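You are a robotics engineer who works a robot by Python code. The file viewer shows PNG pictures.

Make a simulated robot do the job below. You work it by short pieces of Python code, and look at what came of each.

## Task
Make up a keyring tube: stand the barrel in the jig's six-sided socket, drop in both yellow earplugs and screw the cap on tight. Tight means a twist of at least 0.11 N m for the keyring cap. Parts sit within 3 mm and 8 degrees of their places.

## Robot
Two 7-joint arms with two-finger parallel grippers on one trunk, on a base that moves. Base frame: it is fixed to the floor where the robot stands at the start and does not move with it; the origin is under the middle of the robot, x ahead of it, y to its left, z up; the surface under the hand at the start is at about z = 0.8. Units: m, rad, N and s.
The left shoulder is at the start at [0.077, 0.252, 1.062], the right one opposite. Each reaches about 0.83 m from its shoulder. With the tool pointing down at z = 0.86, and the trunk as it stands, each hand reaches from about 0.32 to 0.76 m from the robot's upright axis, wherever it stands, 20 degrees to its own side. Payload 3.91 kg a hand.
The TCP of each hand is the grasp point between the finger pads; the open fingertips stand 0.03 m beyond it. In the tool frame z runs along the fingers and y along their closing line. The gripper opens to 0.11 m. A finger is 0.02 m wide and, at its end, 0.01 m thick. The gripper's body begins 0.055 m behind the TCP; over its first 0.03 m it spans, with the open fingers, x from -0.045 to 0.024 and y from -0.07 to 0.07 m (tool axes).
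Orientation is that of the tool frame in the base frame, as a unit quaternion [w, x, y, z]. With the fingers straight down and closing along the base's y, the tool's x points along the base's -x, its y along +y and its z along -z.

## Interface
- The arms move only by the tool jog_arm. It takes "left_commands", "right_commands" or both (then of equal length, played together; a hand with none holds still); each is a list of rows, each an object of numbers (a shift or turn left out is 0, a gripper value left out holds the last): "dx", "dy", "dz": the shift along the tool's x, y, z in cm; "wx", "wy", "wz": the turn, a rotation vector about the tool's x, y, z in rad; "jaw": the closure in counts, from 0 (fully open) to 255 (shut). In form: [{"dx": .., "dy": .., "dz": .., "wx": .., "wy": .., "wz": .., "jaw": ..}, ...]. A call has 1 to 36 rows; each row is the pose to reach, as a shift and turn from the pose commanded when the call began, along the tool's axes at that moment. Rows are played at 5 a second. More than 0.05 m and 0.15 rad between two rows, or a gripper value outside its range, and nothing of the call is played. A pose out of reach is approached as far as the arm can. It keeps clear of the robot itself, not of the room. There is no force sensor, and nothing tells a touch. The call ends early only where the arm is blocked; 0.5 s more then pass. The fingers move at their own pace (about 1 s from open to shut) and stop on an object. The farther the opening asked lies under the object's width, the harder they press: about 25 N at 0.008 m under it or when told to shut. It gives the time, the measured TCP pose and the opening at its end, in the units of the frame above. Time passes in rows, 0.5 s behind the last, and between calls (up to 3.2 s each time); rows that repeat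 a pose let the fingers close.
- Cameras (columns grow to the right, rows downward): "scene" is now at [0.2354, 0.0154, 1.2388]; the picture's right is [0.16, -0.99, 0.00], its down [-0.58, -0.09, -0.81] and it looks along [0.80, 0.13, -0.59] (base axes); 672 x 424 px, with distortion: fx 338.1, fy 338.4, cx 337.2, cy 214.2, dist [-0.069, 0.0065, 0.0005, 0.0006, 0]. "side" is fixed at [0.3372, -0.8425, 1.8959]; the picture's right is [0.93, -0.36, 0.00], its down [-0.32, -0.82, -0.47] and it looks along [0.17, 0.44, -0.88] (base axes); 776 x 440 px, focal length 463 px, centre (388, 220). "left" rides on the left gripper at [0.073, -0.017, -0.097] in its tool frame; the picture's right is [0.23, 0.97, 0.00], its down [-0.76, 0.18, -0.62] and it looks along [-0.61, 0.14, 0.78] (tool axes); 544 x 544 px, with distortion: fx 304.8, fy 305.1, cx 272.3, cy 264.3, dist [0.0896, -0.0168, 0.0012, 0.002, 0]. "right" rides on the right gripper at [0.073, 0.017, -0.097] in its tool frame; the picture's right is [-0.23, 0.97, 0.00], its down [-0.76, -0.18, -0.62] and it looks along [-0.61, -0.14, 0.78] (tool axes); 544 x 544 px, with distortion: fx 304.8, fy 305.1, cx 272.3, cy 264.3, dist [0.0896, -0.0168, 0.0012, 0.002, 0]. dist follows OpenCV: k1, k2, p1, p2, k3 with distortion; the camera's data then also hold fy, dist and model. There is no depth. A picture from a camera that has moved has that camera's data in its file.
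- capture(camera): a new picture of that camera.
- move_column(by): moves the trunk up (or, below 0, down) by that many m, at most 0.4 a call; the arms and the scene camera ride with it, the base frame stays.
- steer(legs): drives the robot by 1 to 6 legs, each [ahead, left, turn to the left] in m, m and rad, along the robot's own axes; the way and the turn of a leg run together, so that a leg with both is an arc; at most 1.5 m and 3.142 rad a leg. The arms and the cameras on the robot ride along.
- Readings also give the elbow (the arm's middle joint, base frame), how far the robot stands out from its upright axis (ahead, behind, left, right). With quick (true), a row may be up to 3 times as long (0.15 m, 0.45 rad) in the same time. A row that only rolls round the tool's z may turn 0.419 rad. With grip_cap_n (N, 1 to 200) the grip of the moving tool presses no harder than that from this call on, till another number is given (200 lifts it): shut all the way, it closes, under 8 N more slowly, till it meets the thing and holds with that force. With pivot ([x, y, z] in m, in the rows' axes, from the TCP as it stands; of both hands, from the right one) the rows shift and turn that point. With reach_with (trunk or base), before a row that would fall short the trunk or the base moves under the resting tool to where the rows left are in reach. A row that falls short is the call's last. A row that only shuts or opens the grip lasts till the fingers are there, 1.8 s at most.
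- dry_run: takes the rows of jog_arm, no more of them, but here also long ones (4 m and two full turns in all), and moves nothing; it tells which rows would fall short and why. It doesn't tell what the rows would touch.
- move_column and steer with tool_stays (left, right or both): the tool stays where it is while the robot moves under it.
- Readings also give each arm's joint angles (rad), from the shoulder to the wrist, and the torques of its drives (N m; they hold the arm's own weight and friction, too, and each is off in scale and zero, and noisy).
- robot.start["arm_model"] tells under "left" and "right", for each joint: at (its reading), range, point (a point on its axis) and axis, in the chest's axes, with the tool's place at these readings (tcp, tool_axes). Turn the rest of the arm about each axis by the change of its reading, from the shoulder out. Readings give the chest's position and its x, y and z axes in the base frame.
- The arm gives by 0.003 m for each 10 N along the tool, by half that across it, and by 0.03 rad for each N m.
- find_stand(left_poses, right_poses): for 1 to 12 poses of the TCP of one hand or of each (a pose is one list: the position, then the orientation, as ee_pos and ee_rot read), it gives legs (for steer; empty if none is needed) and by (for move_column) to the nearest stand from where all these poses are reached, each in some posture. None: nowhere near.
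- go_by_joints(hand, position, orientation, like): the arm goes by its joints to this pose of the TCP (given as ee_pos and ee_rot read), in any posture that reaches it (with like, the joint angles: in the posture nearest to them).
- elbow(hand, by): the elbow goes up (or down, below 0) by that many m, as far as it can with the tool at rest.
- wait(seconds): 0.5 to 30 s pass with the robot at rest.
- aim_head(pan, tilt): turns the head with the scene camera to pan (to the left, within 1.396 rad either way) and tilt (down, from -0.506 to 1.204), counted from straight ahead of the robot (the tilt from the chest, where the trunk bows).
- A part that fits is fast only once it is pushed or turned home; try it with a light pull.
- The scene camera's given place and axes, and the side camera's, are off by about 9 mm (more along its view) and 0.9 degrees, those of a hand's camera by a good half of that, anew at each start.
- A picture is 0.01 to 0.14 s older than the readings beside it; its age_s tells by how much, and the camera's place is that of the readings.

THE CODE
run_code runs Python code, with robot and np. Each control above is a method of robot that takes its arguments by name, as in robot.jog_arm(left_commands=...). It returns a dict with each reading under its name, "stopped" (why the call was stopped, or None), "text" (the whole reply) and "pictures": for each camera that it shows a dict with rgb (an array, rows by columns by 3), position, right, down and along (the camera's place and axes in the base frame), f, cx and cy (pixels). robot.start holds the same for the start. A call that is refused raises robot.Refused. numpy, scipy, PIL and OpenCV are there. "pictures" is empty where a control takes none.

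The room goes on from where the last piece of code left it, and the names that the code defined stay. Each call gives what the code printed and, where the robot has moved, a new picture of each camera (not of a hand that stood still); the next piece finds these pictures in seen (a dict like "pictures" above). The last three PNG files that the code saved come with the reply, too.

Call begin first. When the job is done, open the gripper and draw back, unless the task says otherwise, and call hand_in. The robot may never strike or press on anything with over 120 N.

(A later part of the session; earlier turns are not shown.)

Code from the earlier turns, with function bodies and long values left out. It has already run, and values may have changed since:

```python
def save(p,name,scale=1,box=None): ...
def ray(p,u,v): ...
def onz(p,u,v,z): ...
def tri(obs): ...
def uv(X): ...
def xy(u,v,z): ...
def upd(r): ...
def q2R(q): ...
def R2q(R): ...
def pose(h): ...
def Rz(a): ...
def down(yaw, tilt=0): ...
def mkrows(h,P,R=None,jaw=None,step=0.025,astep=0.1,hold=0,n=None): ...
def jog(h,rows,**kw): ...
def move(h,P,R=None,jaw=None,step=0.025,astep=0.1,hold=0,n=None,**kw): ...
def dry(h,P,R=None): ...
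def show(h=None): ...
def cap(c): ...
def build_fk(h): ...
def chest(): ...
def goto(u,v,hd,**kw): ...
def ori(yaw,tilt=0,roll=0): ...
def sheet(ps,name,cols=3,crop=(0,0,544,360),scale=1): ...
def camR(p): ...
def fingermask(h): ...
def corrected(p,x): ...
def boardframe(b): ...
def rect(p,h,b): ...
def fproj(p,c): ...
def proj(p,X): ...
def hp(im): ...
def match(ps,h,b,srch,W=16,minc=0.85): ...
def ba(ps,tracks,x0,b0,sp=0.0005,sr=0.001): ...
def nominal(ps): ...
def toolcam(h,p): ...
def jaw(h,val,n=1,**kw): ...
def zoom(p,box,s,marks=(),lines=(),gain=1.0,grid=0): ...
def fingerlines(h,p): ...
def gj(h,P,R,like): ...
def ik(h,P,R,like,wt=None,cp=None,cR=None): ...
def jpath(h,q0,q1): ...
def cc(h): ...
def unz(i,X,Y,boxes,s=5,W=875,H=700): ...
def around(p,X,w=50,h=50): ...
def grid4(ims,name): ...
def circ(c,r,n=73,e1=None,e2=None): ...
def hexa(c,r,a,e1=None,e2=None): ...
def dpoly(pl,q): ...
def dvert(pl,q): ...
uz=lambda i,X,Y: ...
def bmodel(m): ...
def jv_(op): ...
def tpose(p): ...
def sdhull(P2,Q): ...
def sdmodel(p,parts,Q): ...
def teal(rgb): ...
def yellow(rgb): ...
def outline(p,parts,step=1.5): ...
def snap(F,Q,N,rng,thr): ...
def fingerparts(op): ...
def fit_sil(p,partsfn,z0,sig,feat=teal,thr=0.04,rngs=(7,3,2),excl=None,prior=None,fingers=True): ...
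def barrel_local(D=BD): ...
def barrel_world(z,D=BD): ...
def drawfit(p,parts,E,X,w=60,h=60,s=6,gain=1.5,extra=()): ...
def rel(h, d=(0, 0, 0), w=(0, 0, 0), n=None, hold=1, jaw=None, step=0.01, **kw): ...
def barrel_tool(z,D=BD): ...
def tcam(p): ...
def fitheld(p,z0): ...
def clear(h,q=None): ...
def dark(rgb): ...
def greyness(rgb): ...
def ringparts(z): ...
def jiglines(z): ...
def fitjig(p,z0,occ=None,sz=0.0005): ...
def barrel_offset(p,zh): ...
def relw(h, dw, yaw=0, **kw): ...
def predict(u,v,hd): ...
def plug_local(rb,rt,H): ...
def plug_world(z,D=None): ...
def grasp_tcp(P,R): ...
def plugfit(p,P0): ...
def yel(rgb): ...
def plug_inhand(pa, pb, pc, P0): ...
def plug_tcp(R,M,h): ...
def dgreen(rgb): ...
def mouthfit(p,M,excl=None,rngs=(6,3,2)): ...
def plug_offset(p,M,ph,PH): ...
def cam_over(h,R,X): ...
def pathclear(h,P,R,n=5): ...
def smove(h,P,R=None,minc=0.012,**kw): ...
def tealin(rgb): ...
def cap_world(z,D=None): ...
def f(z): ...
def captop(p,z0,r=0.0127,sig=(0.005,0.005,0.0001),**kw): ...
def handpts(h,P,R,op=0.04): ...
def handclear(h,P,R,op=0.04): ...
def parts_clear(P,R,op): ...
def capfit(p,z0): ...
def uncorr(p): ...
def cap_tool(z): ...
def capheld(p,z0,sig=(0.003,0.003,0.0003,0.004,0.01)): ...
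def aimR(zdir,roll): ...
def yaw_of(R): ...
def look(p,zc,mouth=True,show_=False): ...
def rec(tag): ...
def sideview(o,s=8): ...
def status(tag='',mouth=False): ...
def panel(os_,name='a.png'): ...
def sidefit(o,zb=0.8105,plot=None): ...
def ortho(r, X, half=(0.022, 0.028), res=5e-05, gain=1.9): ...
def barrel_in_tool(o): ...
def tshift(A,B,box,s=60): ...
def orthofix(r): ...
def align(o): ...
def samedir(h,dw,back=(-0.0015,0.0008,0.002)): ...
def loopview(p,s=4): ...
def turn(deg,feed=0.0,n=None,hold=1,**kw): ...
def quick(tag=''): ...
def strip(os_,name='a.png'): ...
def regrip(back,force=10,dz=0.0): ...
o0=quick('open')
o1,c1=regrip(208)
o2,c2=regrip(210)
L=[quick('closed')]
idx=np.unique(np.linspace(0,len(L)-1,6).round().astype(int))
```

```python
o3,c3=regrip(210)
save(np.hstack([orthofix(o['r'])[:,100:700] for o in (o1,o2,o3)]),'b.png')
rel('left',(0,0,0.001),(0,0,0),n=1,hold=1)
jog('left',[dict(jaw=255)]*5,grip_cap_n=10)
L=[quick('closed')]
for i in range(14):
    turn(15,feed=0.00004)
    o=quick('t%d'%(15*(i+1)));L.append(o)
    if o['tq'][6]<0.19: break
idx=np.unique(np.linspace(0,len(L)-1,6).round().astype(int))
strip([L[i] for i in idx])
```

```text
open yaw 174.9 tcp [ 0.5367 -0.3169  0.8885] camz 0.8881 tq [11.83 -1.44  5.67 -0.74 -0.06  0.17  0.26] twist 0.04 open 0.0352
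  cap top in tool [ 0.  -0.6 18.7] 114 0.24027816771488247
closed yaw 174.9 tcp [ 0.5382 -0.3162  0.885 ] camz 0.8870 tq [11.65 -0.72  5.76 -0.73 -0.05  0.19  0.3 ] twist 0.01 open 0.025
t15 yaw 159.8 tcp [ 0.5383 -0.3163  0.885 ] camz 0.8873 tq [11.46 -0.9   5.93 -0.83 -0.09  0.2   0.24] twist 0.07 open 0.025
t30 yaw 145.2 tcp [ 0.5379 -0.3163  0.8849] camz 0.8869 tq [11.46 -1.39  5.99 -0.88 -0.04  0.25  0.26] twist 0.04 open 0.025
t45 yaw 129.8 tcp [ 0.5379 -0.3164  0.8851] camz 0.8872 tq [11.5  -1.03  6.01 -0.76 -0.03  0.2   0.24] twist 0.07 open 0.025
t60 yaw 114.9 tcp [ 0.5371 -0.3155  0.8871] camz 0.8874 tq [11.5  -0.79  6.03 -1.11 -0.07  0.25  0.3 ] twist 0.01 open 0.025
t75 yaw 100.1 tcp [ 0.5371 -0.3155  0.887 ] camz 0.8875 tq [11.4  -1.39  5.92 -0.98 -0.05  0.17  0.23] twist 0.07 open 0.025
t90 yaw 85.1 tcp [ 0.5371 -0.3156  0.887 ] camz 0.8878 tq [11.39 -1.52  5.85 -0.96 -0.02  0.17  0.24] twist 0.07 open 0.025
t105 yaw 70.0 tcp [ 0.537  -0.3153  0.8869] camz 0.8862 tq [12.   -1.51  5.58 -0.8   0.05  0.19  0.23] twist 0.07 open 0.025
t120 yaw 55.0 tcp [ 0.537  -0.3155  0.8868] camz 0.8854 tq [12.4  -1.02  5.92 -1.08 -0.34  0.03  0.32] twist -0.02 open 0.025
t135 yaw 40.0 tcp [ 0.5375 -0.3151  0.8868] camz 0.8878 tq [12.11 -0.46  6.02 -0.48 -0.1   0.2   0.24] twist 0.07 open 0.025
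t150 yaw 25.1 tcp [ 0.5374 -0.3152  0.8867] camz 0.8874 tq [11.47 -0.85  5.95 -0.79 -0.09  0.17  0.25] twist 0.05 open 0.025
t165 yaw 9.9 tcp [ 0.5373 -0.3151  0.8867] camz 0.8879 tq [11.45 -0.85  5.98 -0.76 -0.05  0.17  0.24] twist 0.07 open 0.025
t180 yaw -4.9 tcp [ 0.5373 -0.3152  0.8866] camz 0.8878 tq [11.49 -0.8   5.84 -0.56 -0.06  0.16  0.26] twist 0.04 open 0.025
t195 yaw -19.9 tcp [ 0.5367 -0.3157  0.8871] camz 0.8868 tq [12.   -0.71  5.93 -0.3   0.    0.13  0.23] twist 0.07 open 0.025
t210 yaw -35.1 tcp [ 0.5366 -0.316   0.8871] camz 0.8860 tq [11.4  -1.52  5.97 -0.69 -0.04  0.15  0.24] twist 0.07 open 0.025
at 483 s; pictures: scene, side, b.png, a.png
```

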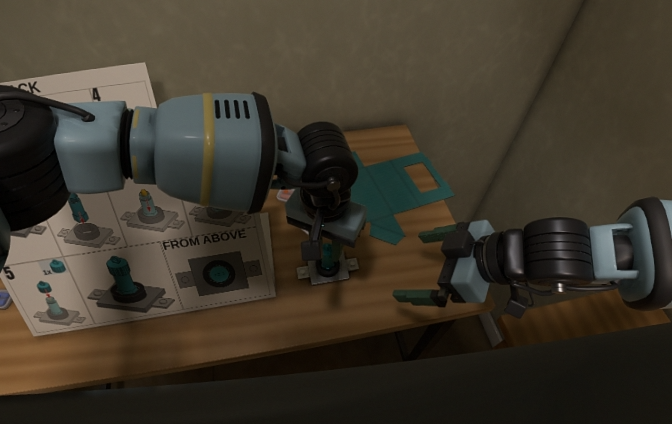

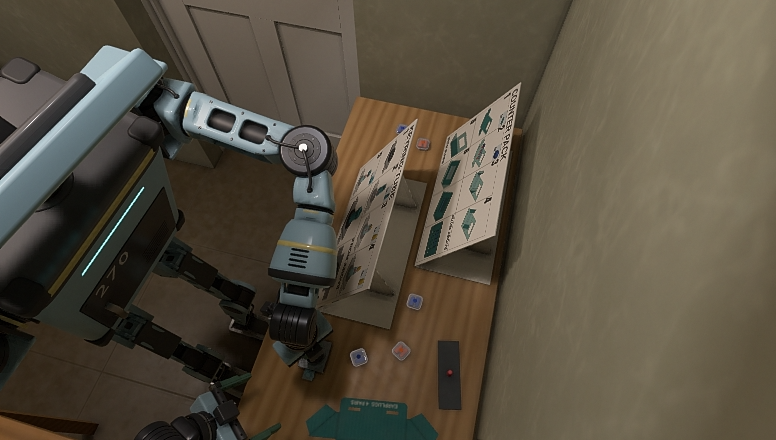

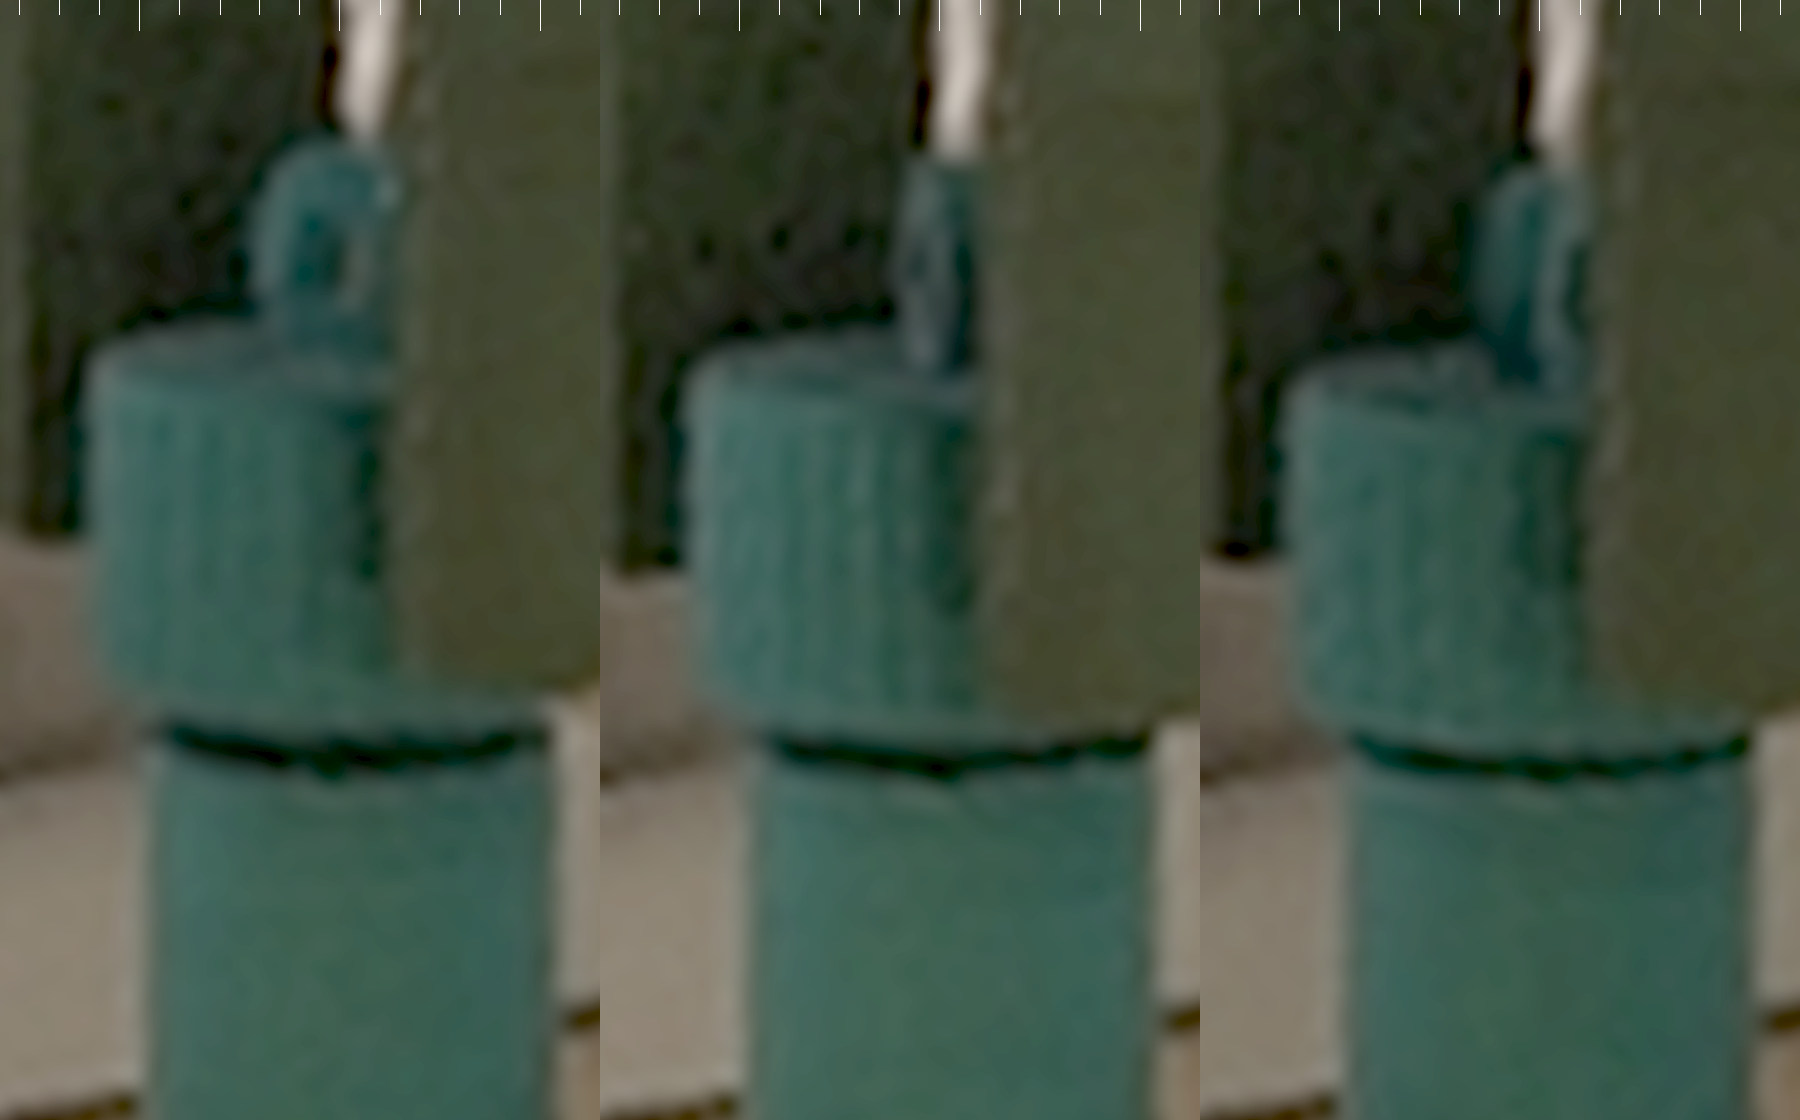

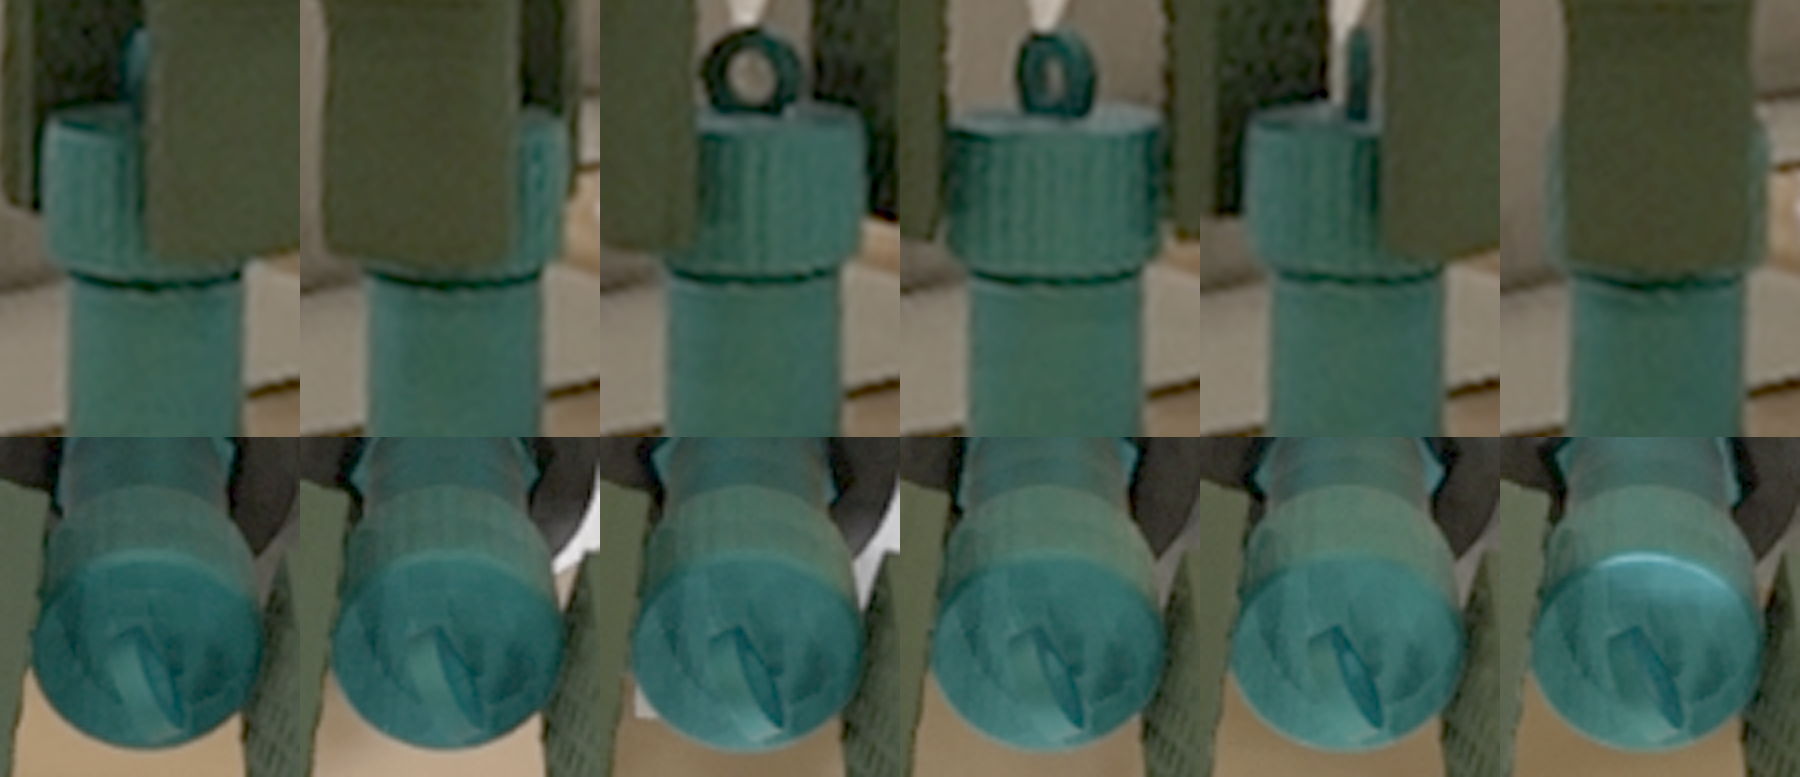

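```python
o4,c4=regrip(210)
save(np.hstack([orthofix(o['r'])[:,100:700] for o in (o2,o3,o4)]),'b.png')
rel('left',(0,0,0.0013),(0,0,0),n=1,hold=1)
jog('left',[dict(jaw=255)]*5,grip_cap_n=10)
L=[quick('closed')]
for i in range(14):
    turn(15,feed=0.00004)
    o=quick('t%d'%(15*(i+1)));L.append(o)
    if o['tq'][6]<0.19: break
idx=np.unique(np.linspace(0,len(L)-1,6).round().astype(int))
strip([L[i] for i in idx])
```

```text
open yaw 175.3 tcp [ 0.5355 -0.3157  0.8907] camz 0.8883 tq [12.   -0.54  5.81 -0.66 -0.07  0.14  0.23] twist 0.07 open 0.0351
  cap top in tool [ 1.7 -0.2 18.8] 116 0.2503821388119453
closed yaw 175.1 tcp [ 0.5366 -0.3158  0.8873] camz 0.8863 tq [11.64 -0.68  5.74 -0.74 -0.04  0.21  0.29] twist 0.02 open 0.0254
t15 yaw 160.1 tcp [ 0.5367 -0.3152  0.8877] camz 0.8865 tq [11.57 -1.01  5.91 -0.92 -0.12  0.17  0.23] twist 0.07 open 0.0254
t30 yaw 144.9 tcp [ 0.5359 -0.3163  0.8866] camz 0.8863 tq [11.51 -0.8   6.15 -0.99 -0.02  0.22  0.24] twist 0.07 open 0.0254
t45 yaw 130.1 tcp [ 0.5359 -0.3163  0.8867] camz 0.8875 tq [11.46 -1.22  5.98 -0.84 -0.1   0.16  0.24] twist 0.07 open 0.0254
t60 yaw 115.1 tcp [ 0.5361 -0.316   0.8867] camz 0.8866 tq [11.45 -0.42  6.05 -0.48 -0.15  0.19  0.35] twist -0.04 open 0.0254
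t75 yaw 100.0 tcp [ 0.5361 -0.316   0.8865] camz 0.8869 tq [11.37 -1.19  5.96 -0.86 -0.07  0.21  0.23] twist 0.07 open 0.0254
t90 yaw 84.9 tcp [ 0.5361 -0.316   0.8861] camz 0.8864 tq [11.4  -0.66  5.87 -0.75 -0.09  0.2   0.24] twist 0.07 open 0.0254
t105 yaw 70.1 tcp [ 0.5361 -0.316   0.8865] camz 0.8867 tq [11.6  -1.01  6.03 -0.78 -0.06  0.18  0.22] twist 0.08 open 0.0254
t120 yaw 54.8 tcp [ 0.5362 -0.3158  0.8864] camz 0.8874 tq [11.4  -0.97  5.98 -0.7  -0.05  0.16  0.25] twist 0.05 open 0.0254
t135 yaw 39.8 tcp [ 0.5361 -0.3159  0.8864] camz 0.8872 tq [11.38 -1.45  5.92 -0.84 -0.04  0.21  0.23] twist 0.07 open 0.0254
t150 yaw 25.2 tcp [ 0.5361 -0.3159  0.8865] camz 0.8872 tq [11.57 -0.97  5.96 -0.59 -0.09  0.19  0.23] twist 0.07 open 0.0254
t165 yaw 9.9 tcp [ 0.5377 -0.315   0.8861] camz 0.8877 tq [11.4  -0.91  5.78 -0.79 -0.05  0.23  0.25] twist 0.05 open 0.0254
t180 yaw -5.1 tcp [ 0.5377 -0.315   0.886 ] camz 0.8866 tq [11.38 -1.01  5.94 -0.84 -0.03  0.2   0.23] twist 0.07 open 0.0254
t195 yaw -20.0 tcp [ 0.5377 -0.3151  0.8863] camz 0.8864 tq [12.04 -1.62  5.78 -0.85  0.03  0.15  0.31] twist -0.01 open 0.0254
t210 yaw -34.7 tcp [ 0.5377 -0.3155  0.8862] camz 0.8859 tq [11.38 -1.95  6.22 -0.75  0.09 -0.06  0.25] twist 0.05 open 0.0254
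at 504 s; pictures: scene, side, b.png, a.png
```

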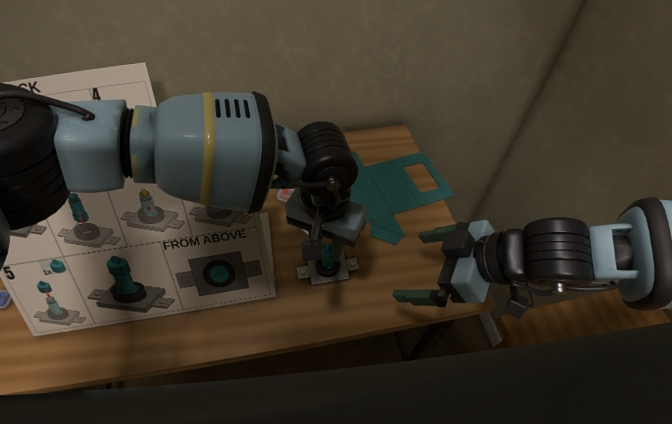

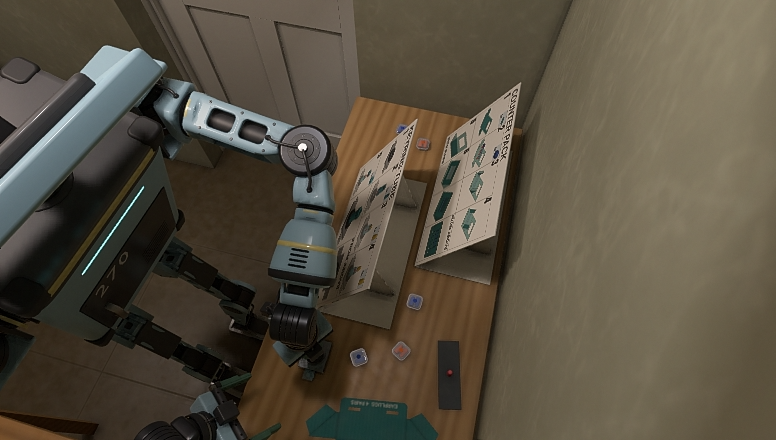

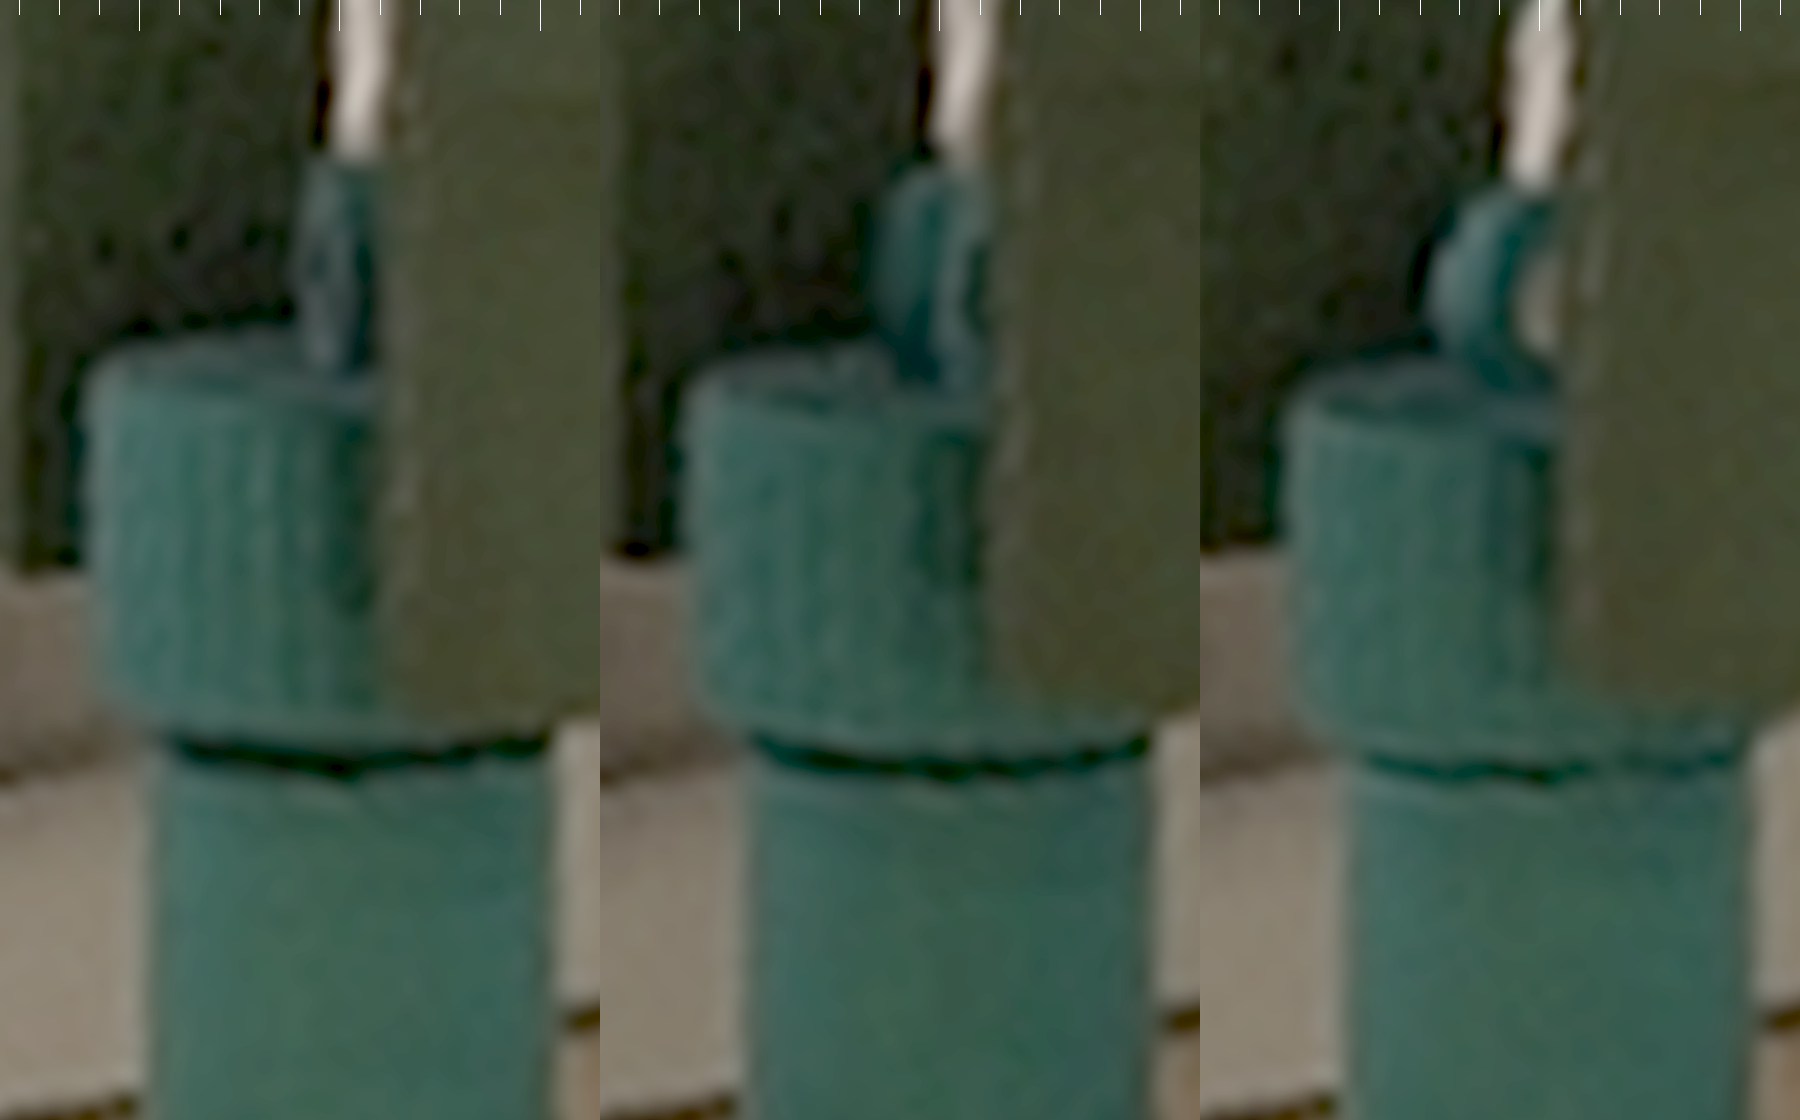

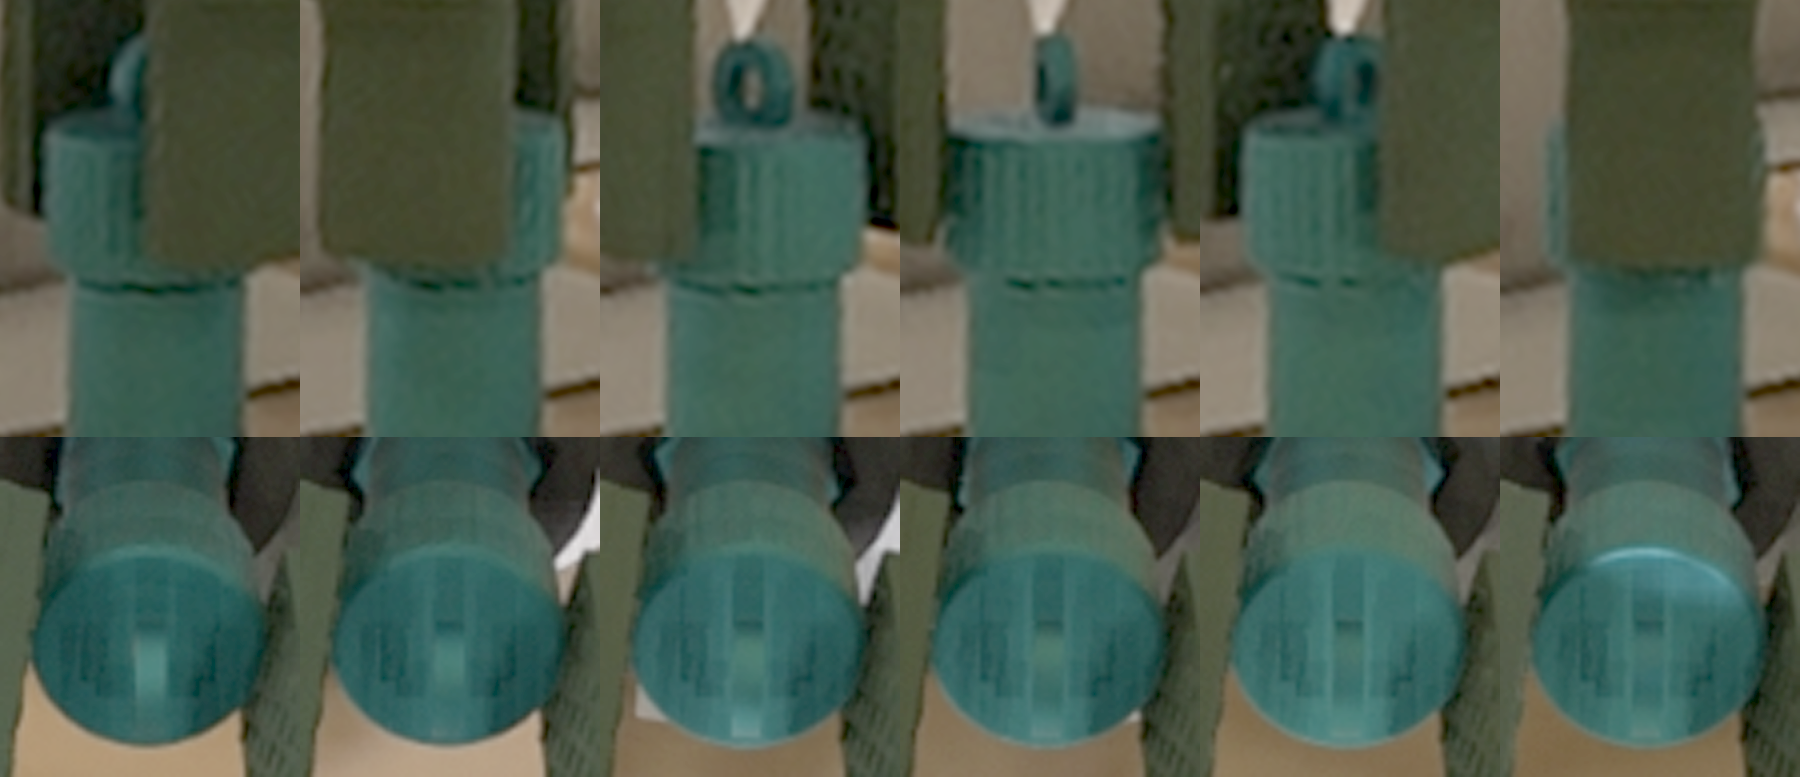

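```python
o5,c5=regrip(210)
save(np.hstack([orthofix(o['r'])[:,100:700] for o in (o3,o4,o5)]),'b.png')
rel('left',(np.clip(c5[0],-0.001,0.001)*0.7,0,0.002),(0,0,0),n=1,hold=1)
jog('left',[dict(jaw=255)]*5,grip_cap_n=10)
L=[quick('closed')]
for i in range(14):
    turn(15,feed=0.00004)
    o=quick('t%d'%(15*(i+1)));L.append(o)
    if o['tq'][6]<0.19: break
idx=np.unique(np.linspace(0,len(L)-1,6).round().astype(int))
strip([L[i] for i in idx])
```

```text
open yaw 175.3 tcp [ 0.5362 -0.3157  0.8879] camz 0.8883 tq [11.31 -0.58  5.74 -1.02 -0.03  0.15  0.24] twist 0.07 open 0.035
  cap top in tool [ 0.9  0.2 18.9] 115 0.2502036693112407
closed yaw 175.1 tcp [ 0.5373 -0.317   0.8857] camz 0.8866 tq [11.66 -0.71  5.79 -0.77 -0.05  0.21  0.3 ] twist 0.01 open 0.0252
t15 yaw 160.1 tcp [ 0.5373 -0.3166  0.8861] camz 0.8869 tq [11.53 -1.21  5.76 -1.   -0.04  0.32  0.26] twist 0.04 open 0.0252
t30 yaw 144.9 tcp [ 0.5374 -0.3163  0.8864] camz 0.8870 tq [11.56 -0.82  6.03 -0.85 -0.13  0.23  0.25] twist 0.05 open 0.0252
t45 yaw 130.3 tcp [ 0.5379 -0.3174  0.8863] camz 0.8856 tq [11.43 -1.13  5.92 -0.99 -0.07  0.22  0.25] twist 0.05 open 0.0252
t60 yaw 114.9 tcp [ 0.5377 -0.3175  0.8863] camz 0.8863 tq [11.44 -1.19  5.95 -0.94 -0.09  0.19  0.24] twist 0.07 open 0.0252
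t75 yaw 100.0 tcp [ 0.5376 -0.3172  0.8862] camz 0.8841 tq [11.89 -0.86  5.48 -0.7  -0.06  0.37  0.33] twist -0.03 open 0.0252
t90 yaw 85.1 tcp [ 0.538  -0.3164  0.8858] camz 0.8861 tq [12.46 -1.12  5.6  -0.77 -0.24  0.25  0.3 ] twist 0.01 open 0.0252
t105 yaw 70.4 tcp [ 0.5375 -0.3149  0.8859] camz 0.8865 tq [12.09  0.08  5.32 -0.65 -0.15  0.38  0.3 ] twist 0.01 open 0.0252
t120 yaw 54.9 tcp [ 0.5382 -0.314   0.8858] camz 0.8868 tq [11.43 -0.6   5.88 -0.82 -0.05  0.25  0.26] twist 0.04 open 0.0252
t135 yaw 39.8 tcp [ 0.5377 -0.3155  0.8877] camz 0.8857 tq [11.56 -0.71  5.52  0.01  0.19  0.25  0.24] twist 0.07 open 0.0252
t150 yaw 25.1 tcp [ 0.5375 -0.3152  0.8864] camz 0.8857 tq [11.88 -0.9   5.53 -0.32 -0.03  0.08  0.22] twist 0.08 open 0.0252
t165 yaw 10.0 tcp [ 0.5374 -0.3152  0.8862] camz 0.8864 tq [11.29 -0.79  5.82 -0.72 -0.04  0.25  0.23] twist 0.07 open 0.0252
t180 yaw -5.1 tcp [ 0.5374 -0.315   0.886 ] camz 0.8858 tq [10.72 -0.69  5.33 -0.49 -0.14  0.14  0.14] twist 0.16 open 0.0256
at 523 s; pictures: scene, left, side, b.png, a.png
```

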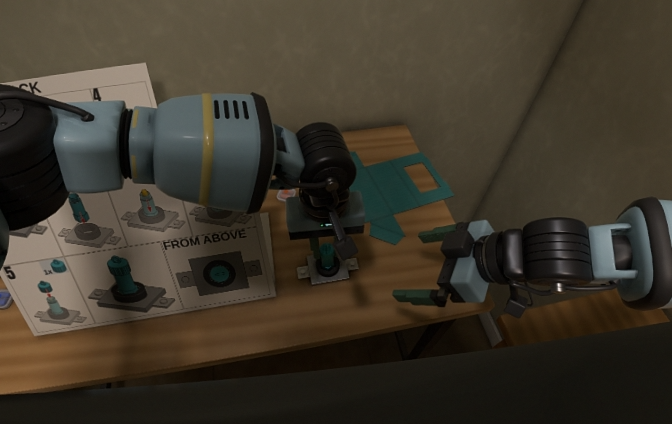

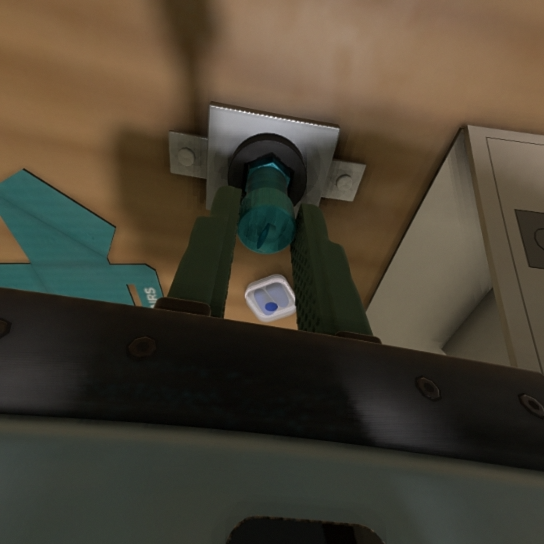

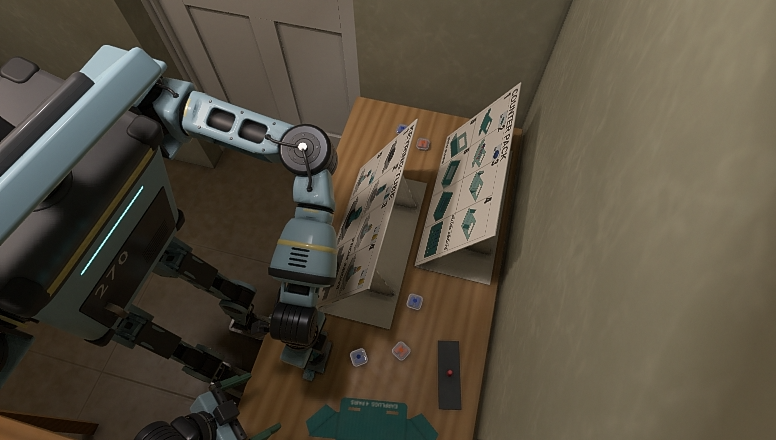

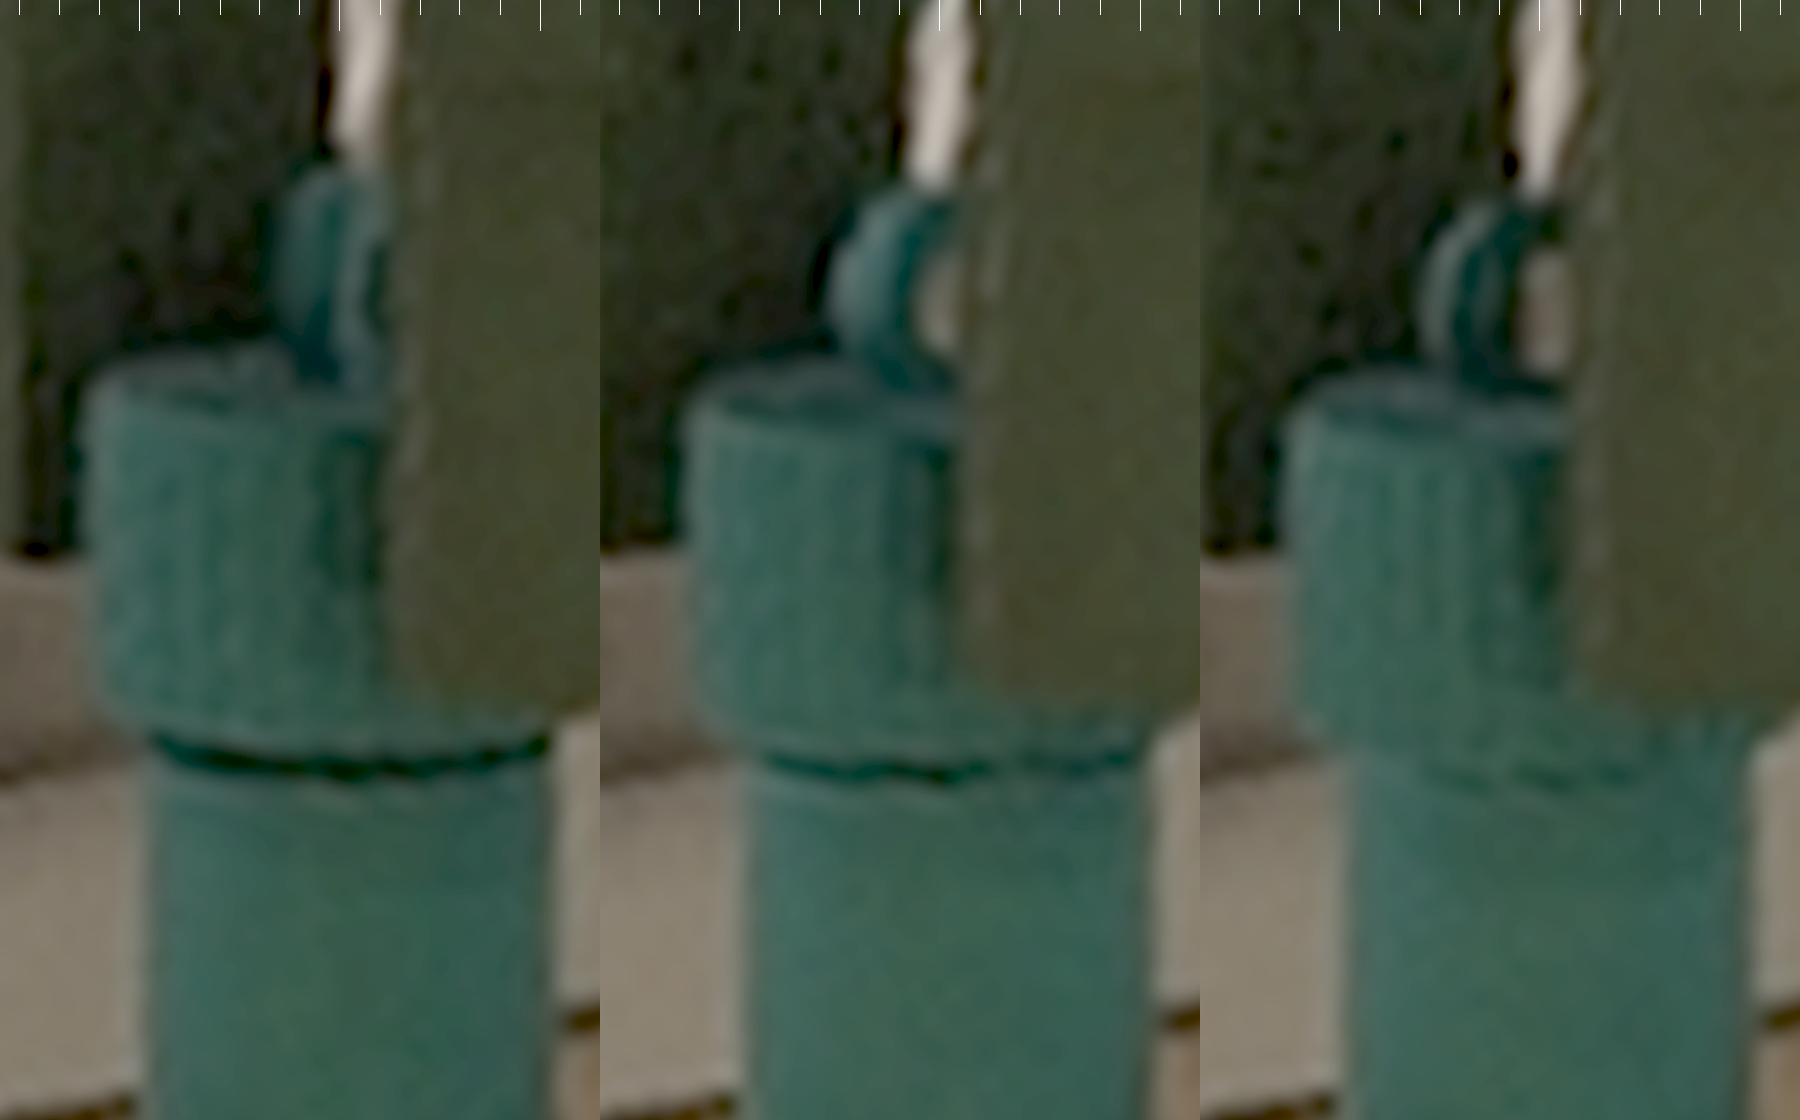

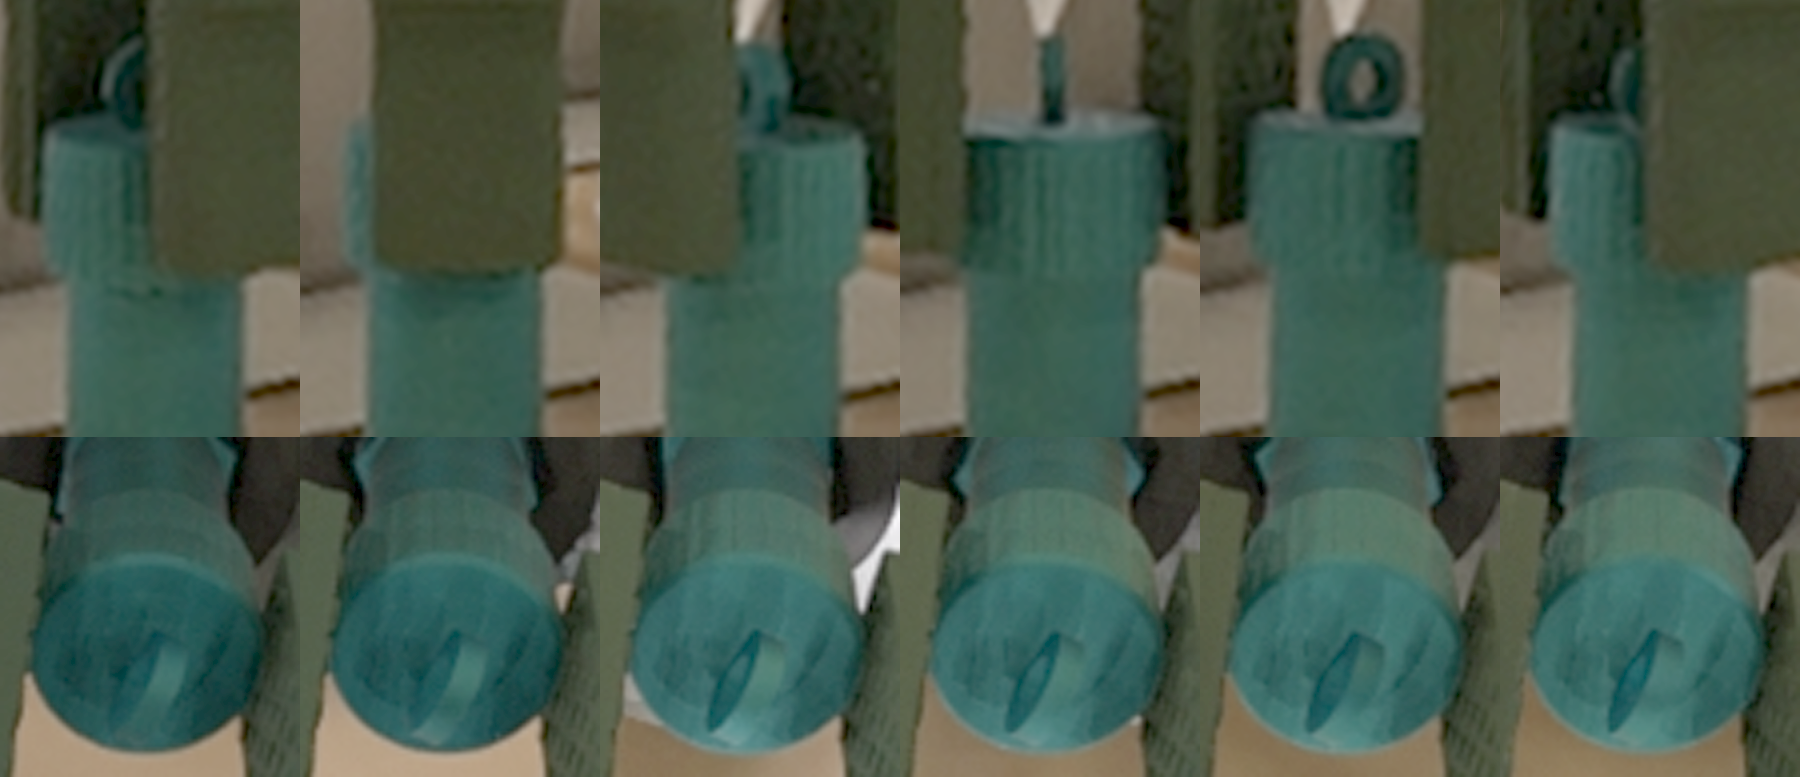

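```python
M=[L[-2],L[-1]]
for i in range(4):
    turn(4,feed=0.0,hold=2)
    o=quick('s%d'%(4*(i+1)));M.append(o)
    if o['tq'][6]<0.04: break
strip(M)
```

```text
s4 yaw -8.8 tcp [ 0.5373 -0.3139  0.8859] camz 0.8850 tq [11.4   0.12  5.32 -0.82 -0.13  0.45  0.25] twist 0.05 open 0.0254
s8 yaw -12.9 tcp [ 0.5374 -0.3143  0.8858] camz 0.8871 tq [12.   -1.24  5.42 -0.63 -0.08  0.37  0.2 ] twist 0.10 open 0.0254
s12 yaw -16.8 tcp [ 0.5374 -0.3146  0.8859] camz 0.8858 tq [11.55  0.21  5.6  -0.62 -0.05  0.47  0.2 ] twist 0.10 open 0.025
s16 yaw -20.5 tcp [ 0.5375 -0.3146  0.8859] camz 0.8856 tq [11.69 -0.98  5.54 -0.57 -0.07  0.33  0.22] twist 0.08 open 0.025
at 526 s; pictures: scene, left, side, a.png
```

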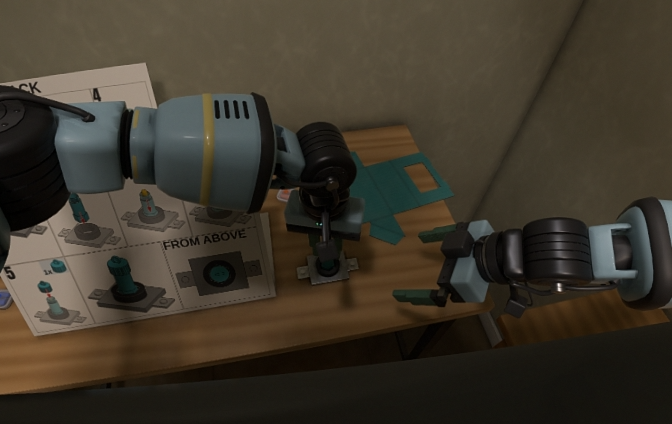

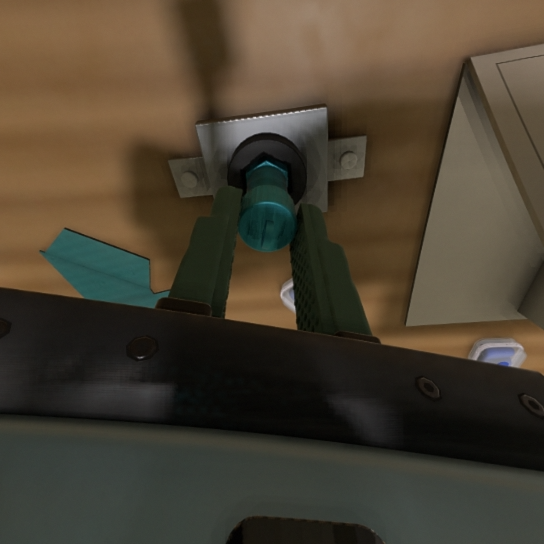

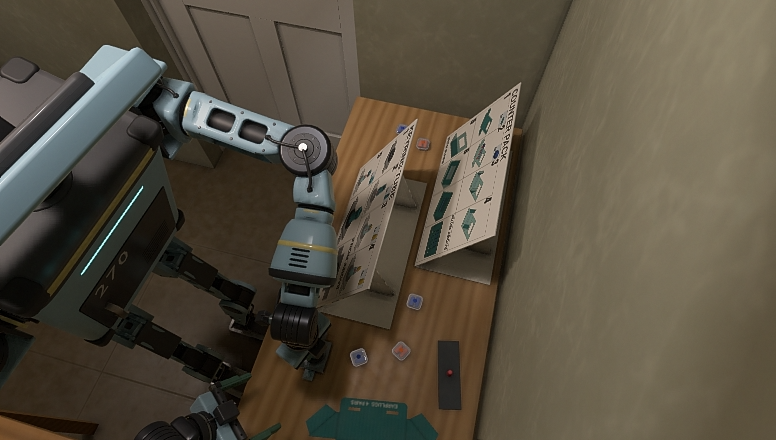

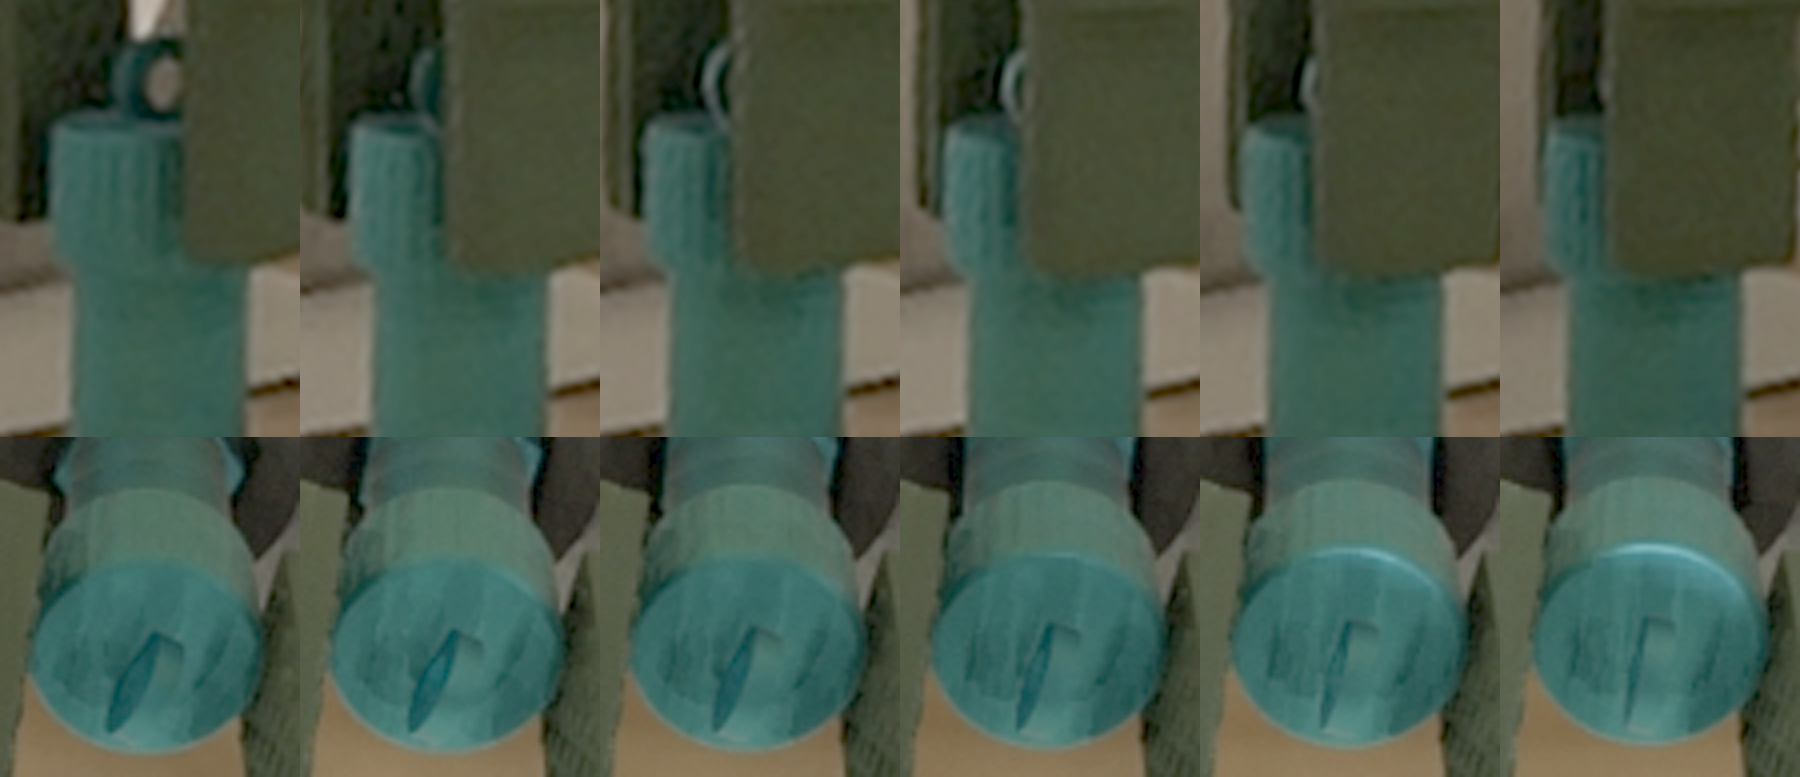

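```python
o6,c6=regrip(95)
rel('left',(np.clip(c6[0],-0.001,0.001)*0.7,np.clip(c6[1],-0.001,0.001)*0.5,0.0015),(0,0,0),n=1,hold=1)
jog('left',[dict(jaw=255)]*5,grip_cap_n=16)
M=[o6,quick('closed')]
for i in range(4):
    turn(4,feed=0.0001,hold=1)
    o=quick('s%d'%(4*(i+1)));M.append(o)
    if o['tq'][6]<0.03: break
strip(M)
```

```text
open yaw 74.1 tcp [ 0.5378 -0.3155  0.8871] camz 0.8870 tq [11.21 -0.46  5.44 -0.72 -0.11  0.11  0.25] twist 0.05 open 0.0349
  cap top in tool [ 2.5 -0.3 17.7] 116 0.5394948342006358
closed yaw 73.9 tcp [ 0.5389 -0.316   0.8867] camz 0.8863 tq [11.67 -0.96  5.82 -0.69 -0.02  0.17  0.29] twist 0.02 open 0.0249
s4 yaw 70.2 tcp [ 0.5389 -0.316   0.8867] camz 0.8855 tq [11.53 -0.69  5.9  -0.37 -0.16  0.09  0.14] twist 0.16 open 0.0249
s8 yaw 66.2 tcp [ 0.5388 -0.3161  0.8867] camz 0.8861 tq [11.54 -0.66  6.   -0.8  -0.1   0.19  0.09] twist 0.21 open 0.0249
s12 yaw 62.2 tcp [ 0.5386 -0.3161  0.8867] camz 0.8857 tq [11.63 -0.67  6.05 -0.51 -0.23  0.11  0.11] twist 0.20 open 0.0252
s16 yaw 58.1 tcp [ 0.5382 -0.3154  0.8858] camz 0.8869 tq [11.46 -0.61  5.68 -0.79 -0.19  0.28  0.14] twist 0.16 open 0.0252
at 534 s; pictures: scene, left, side, a.png
```

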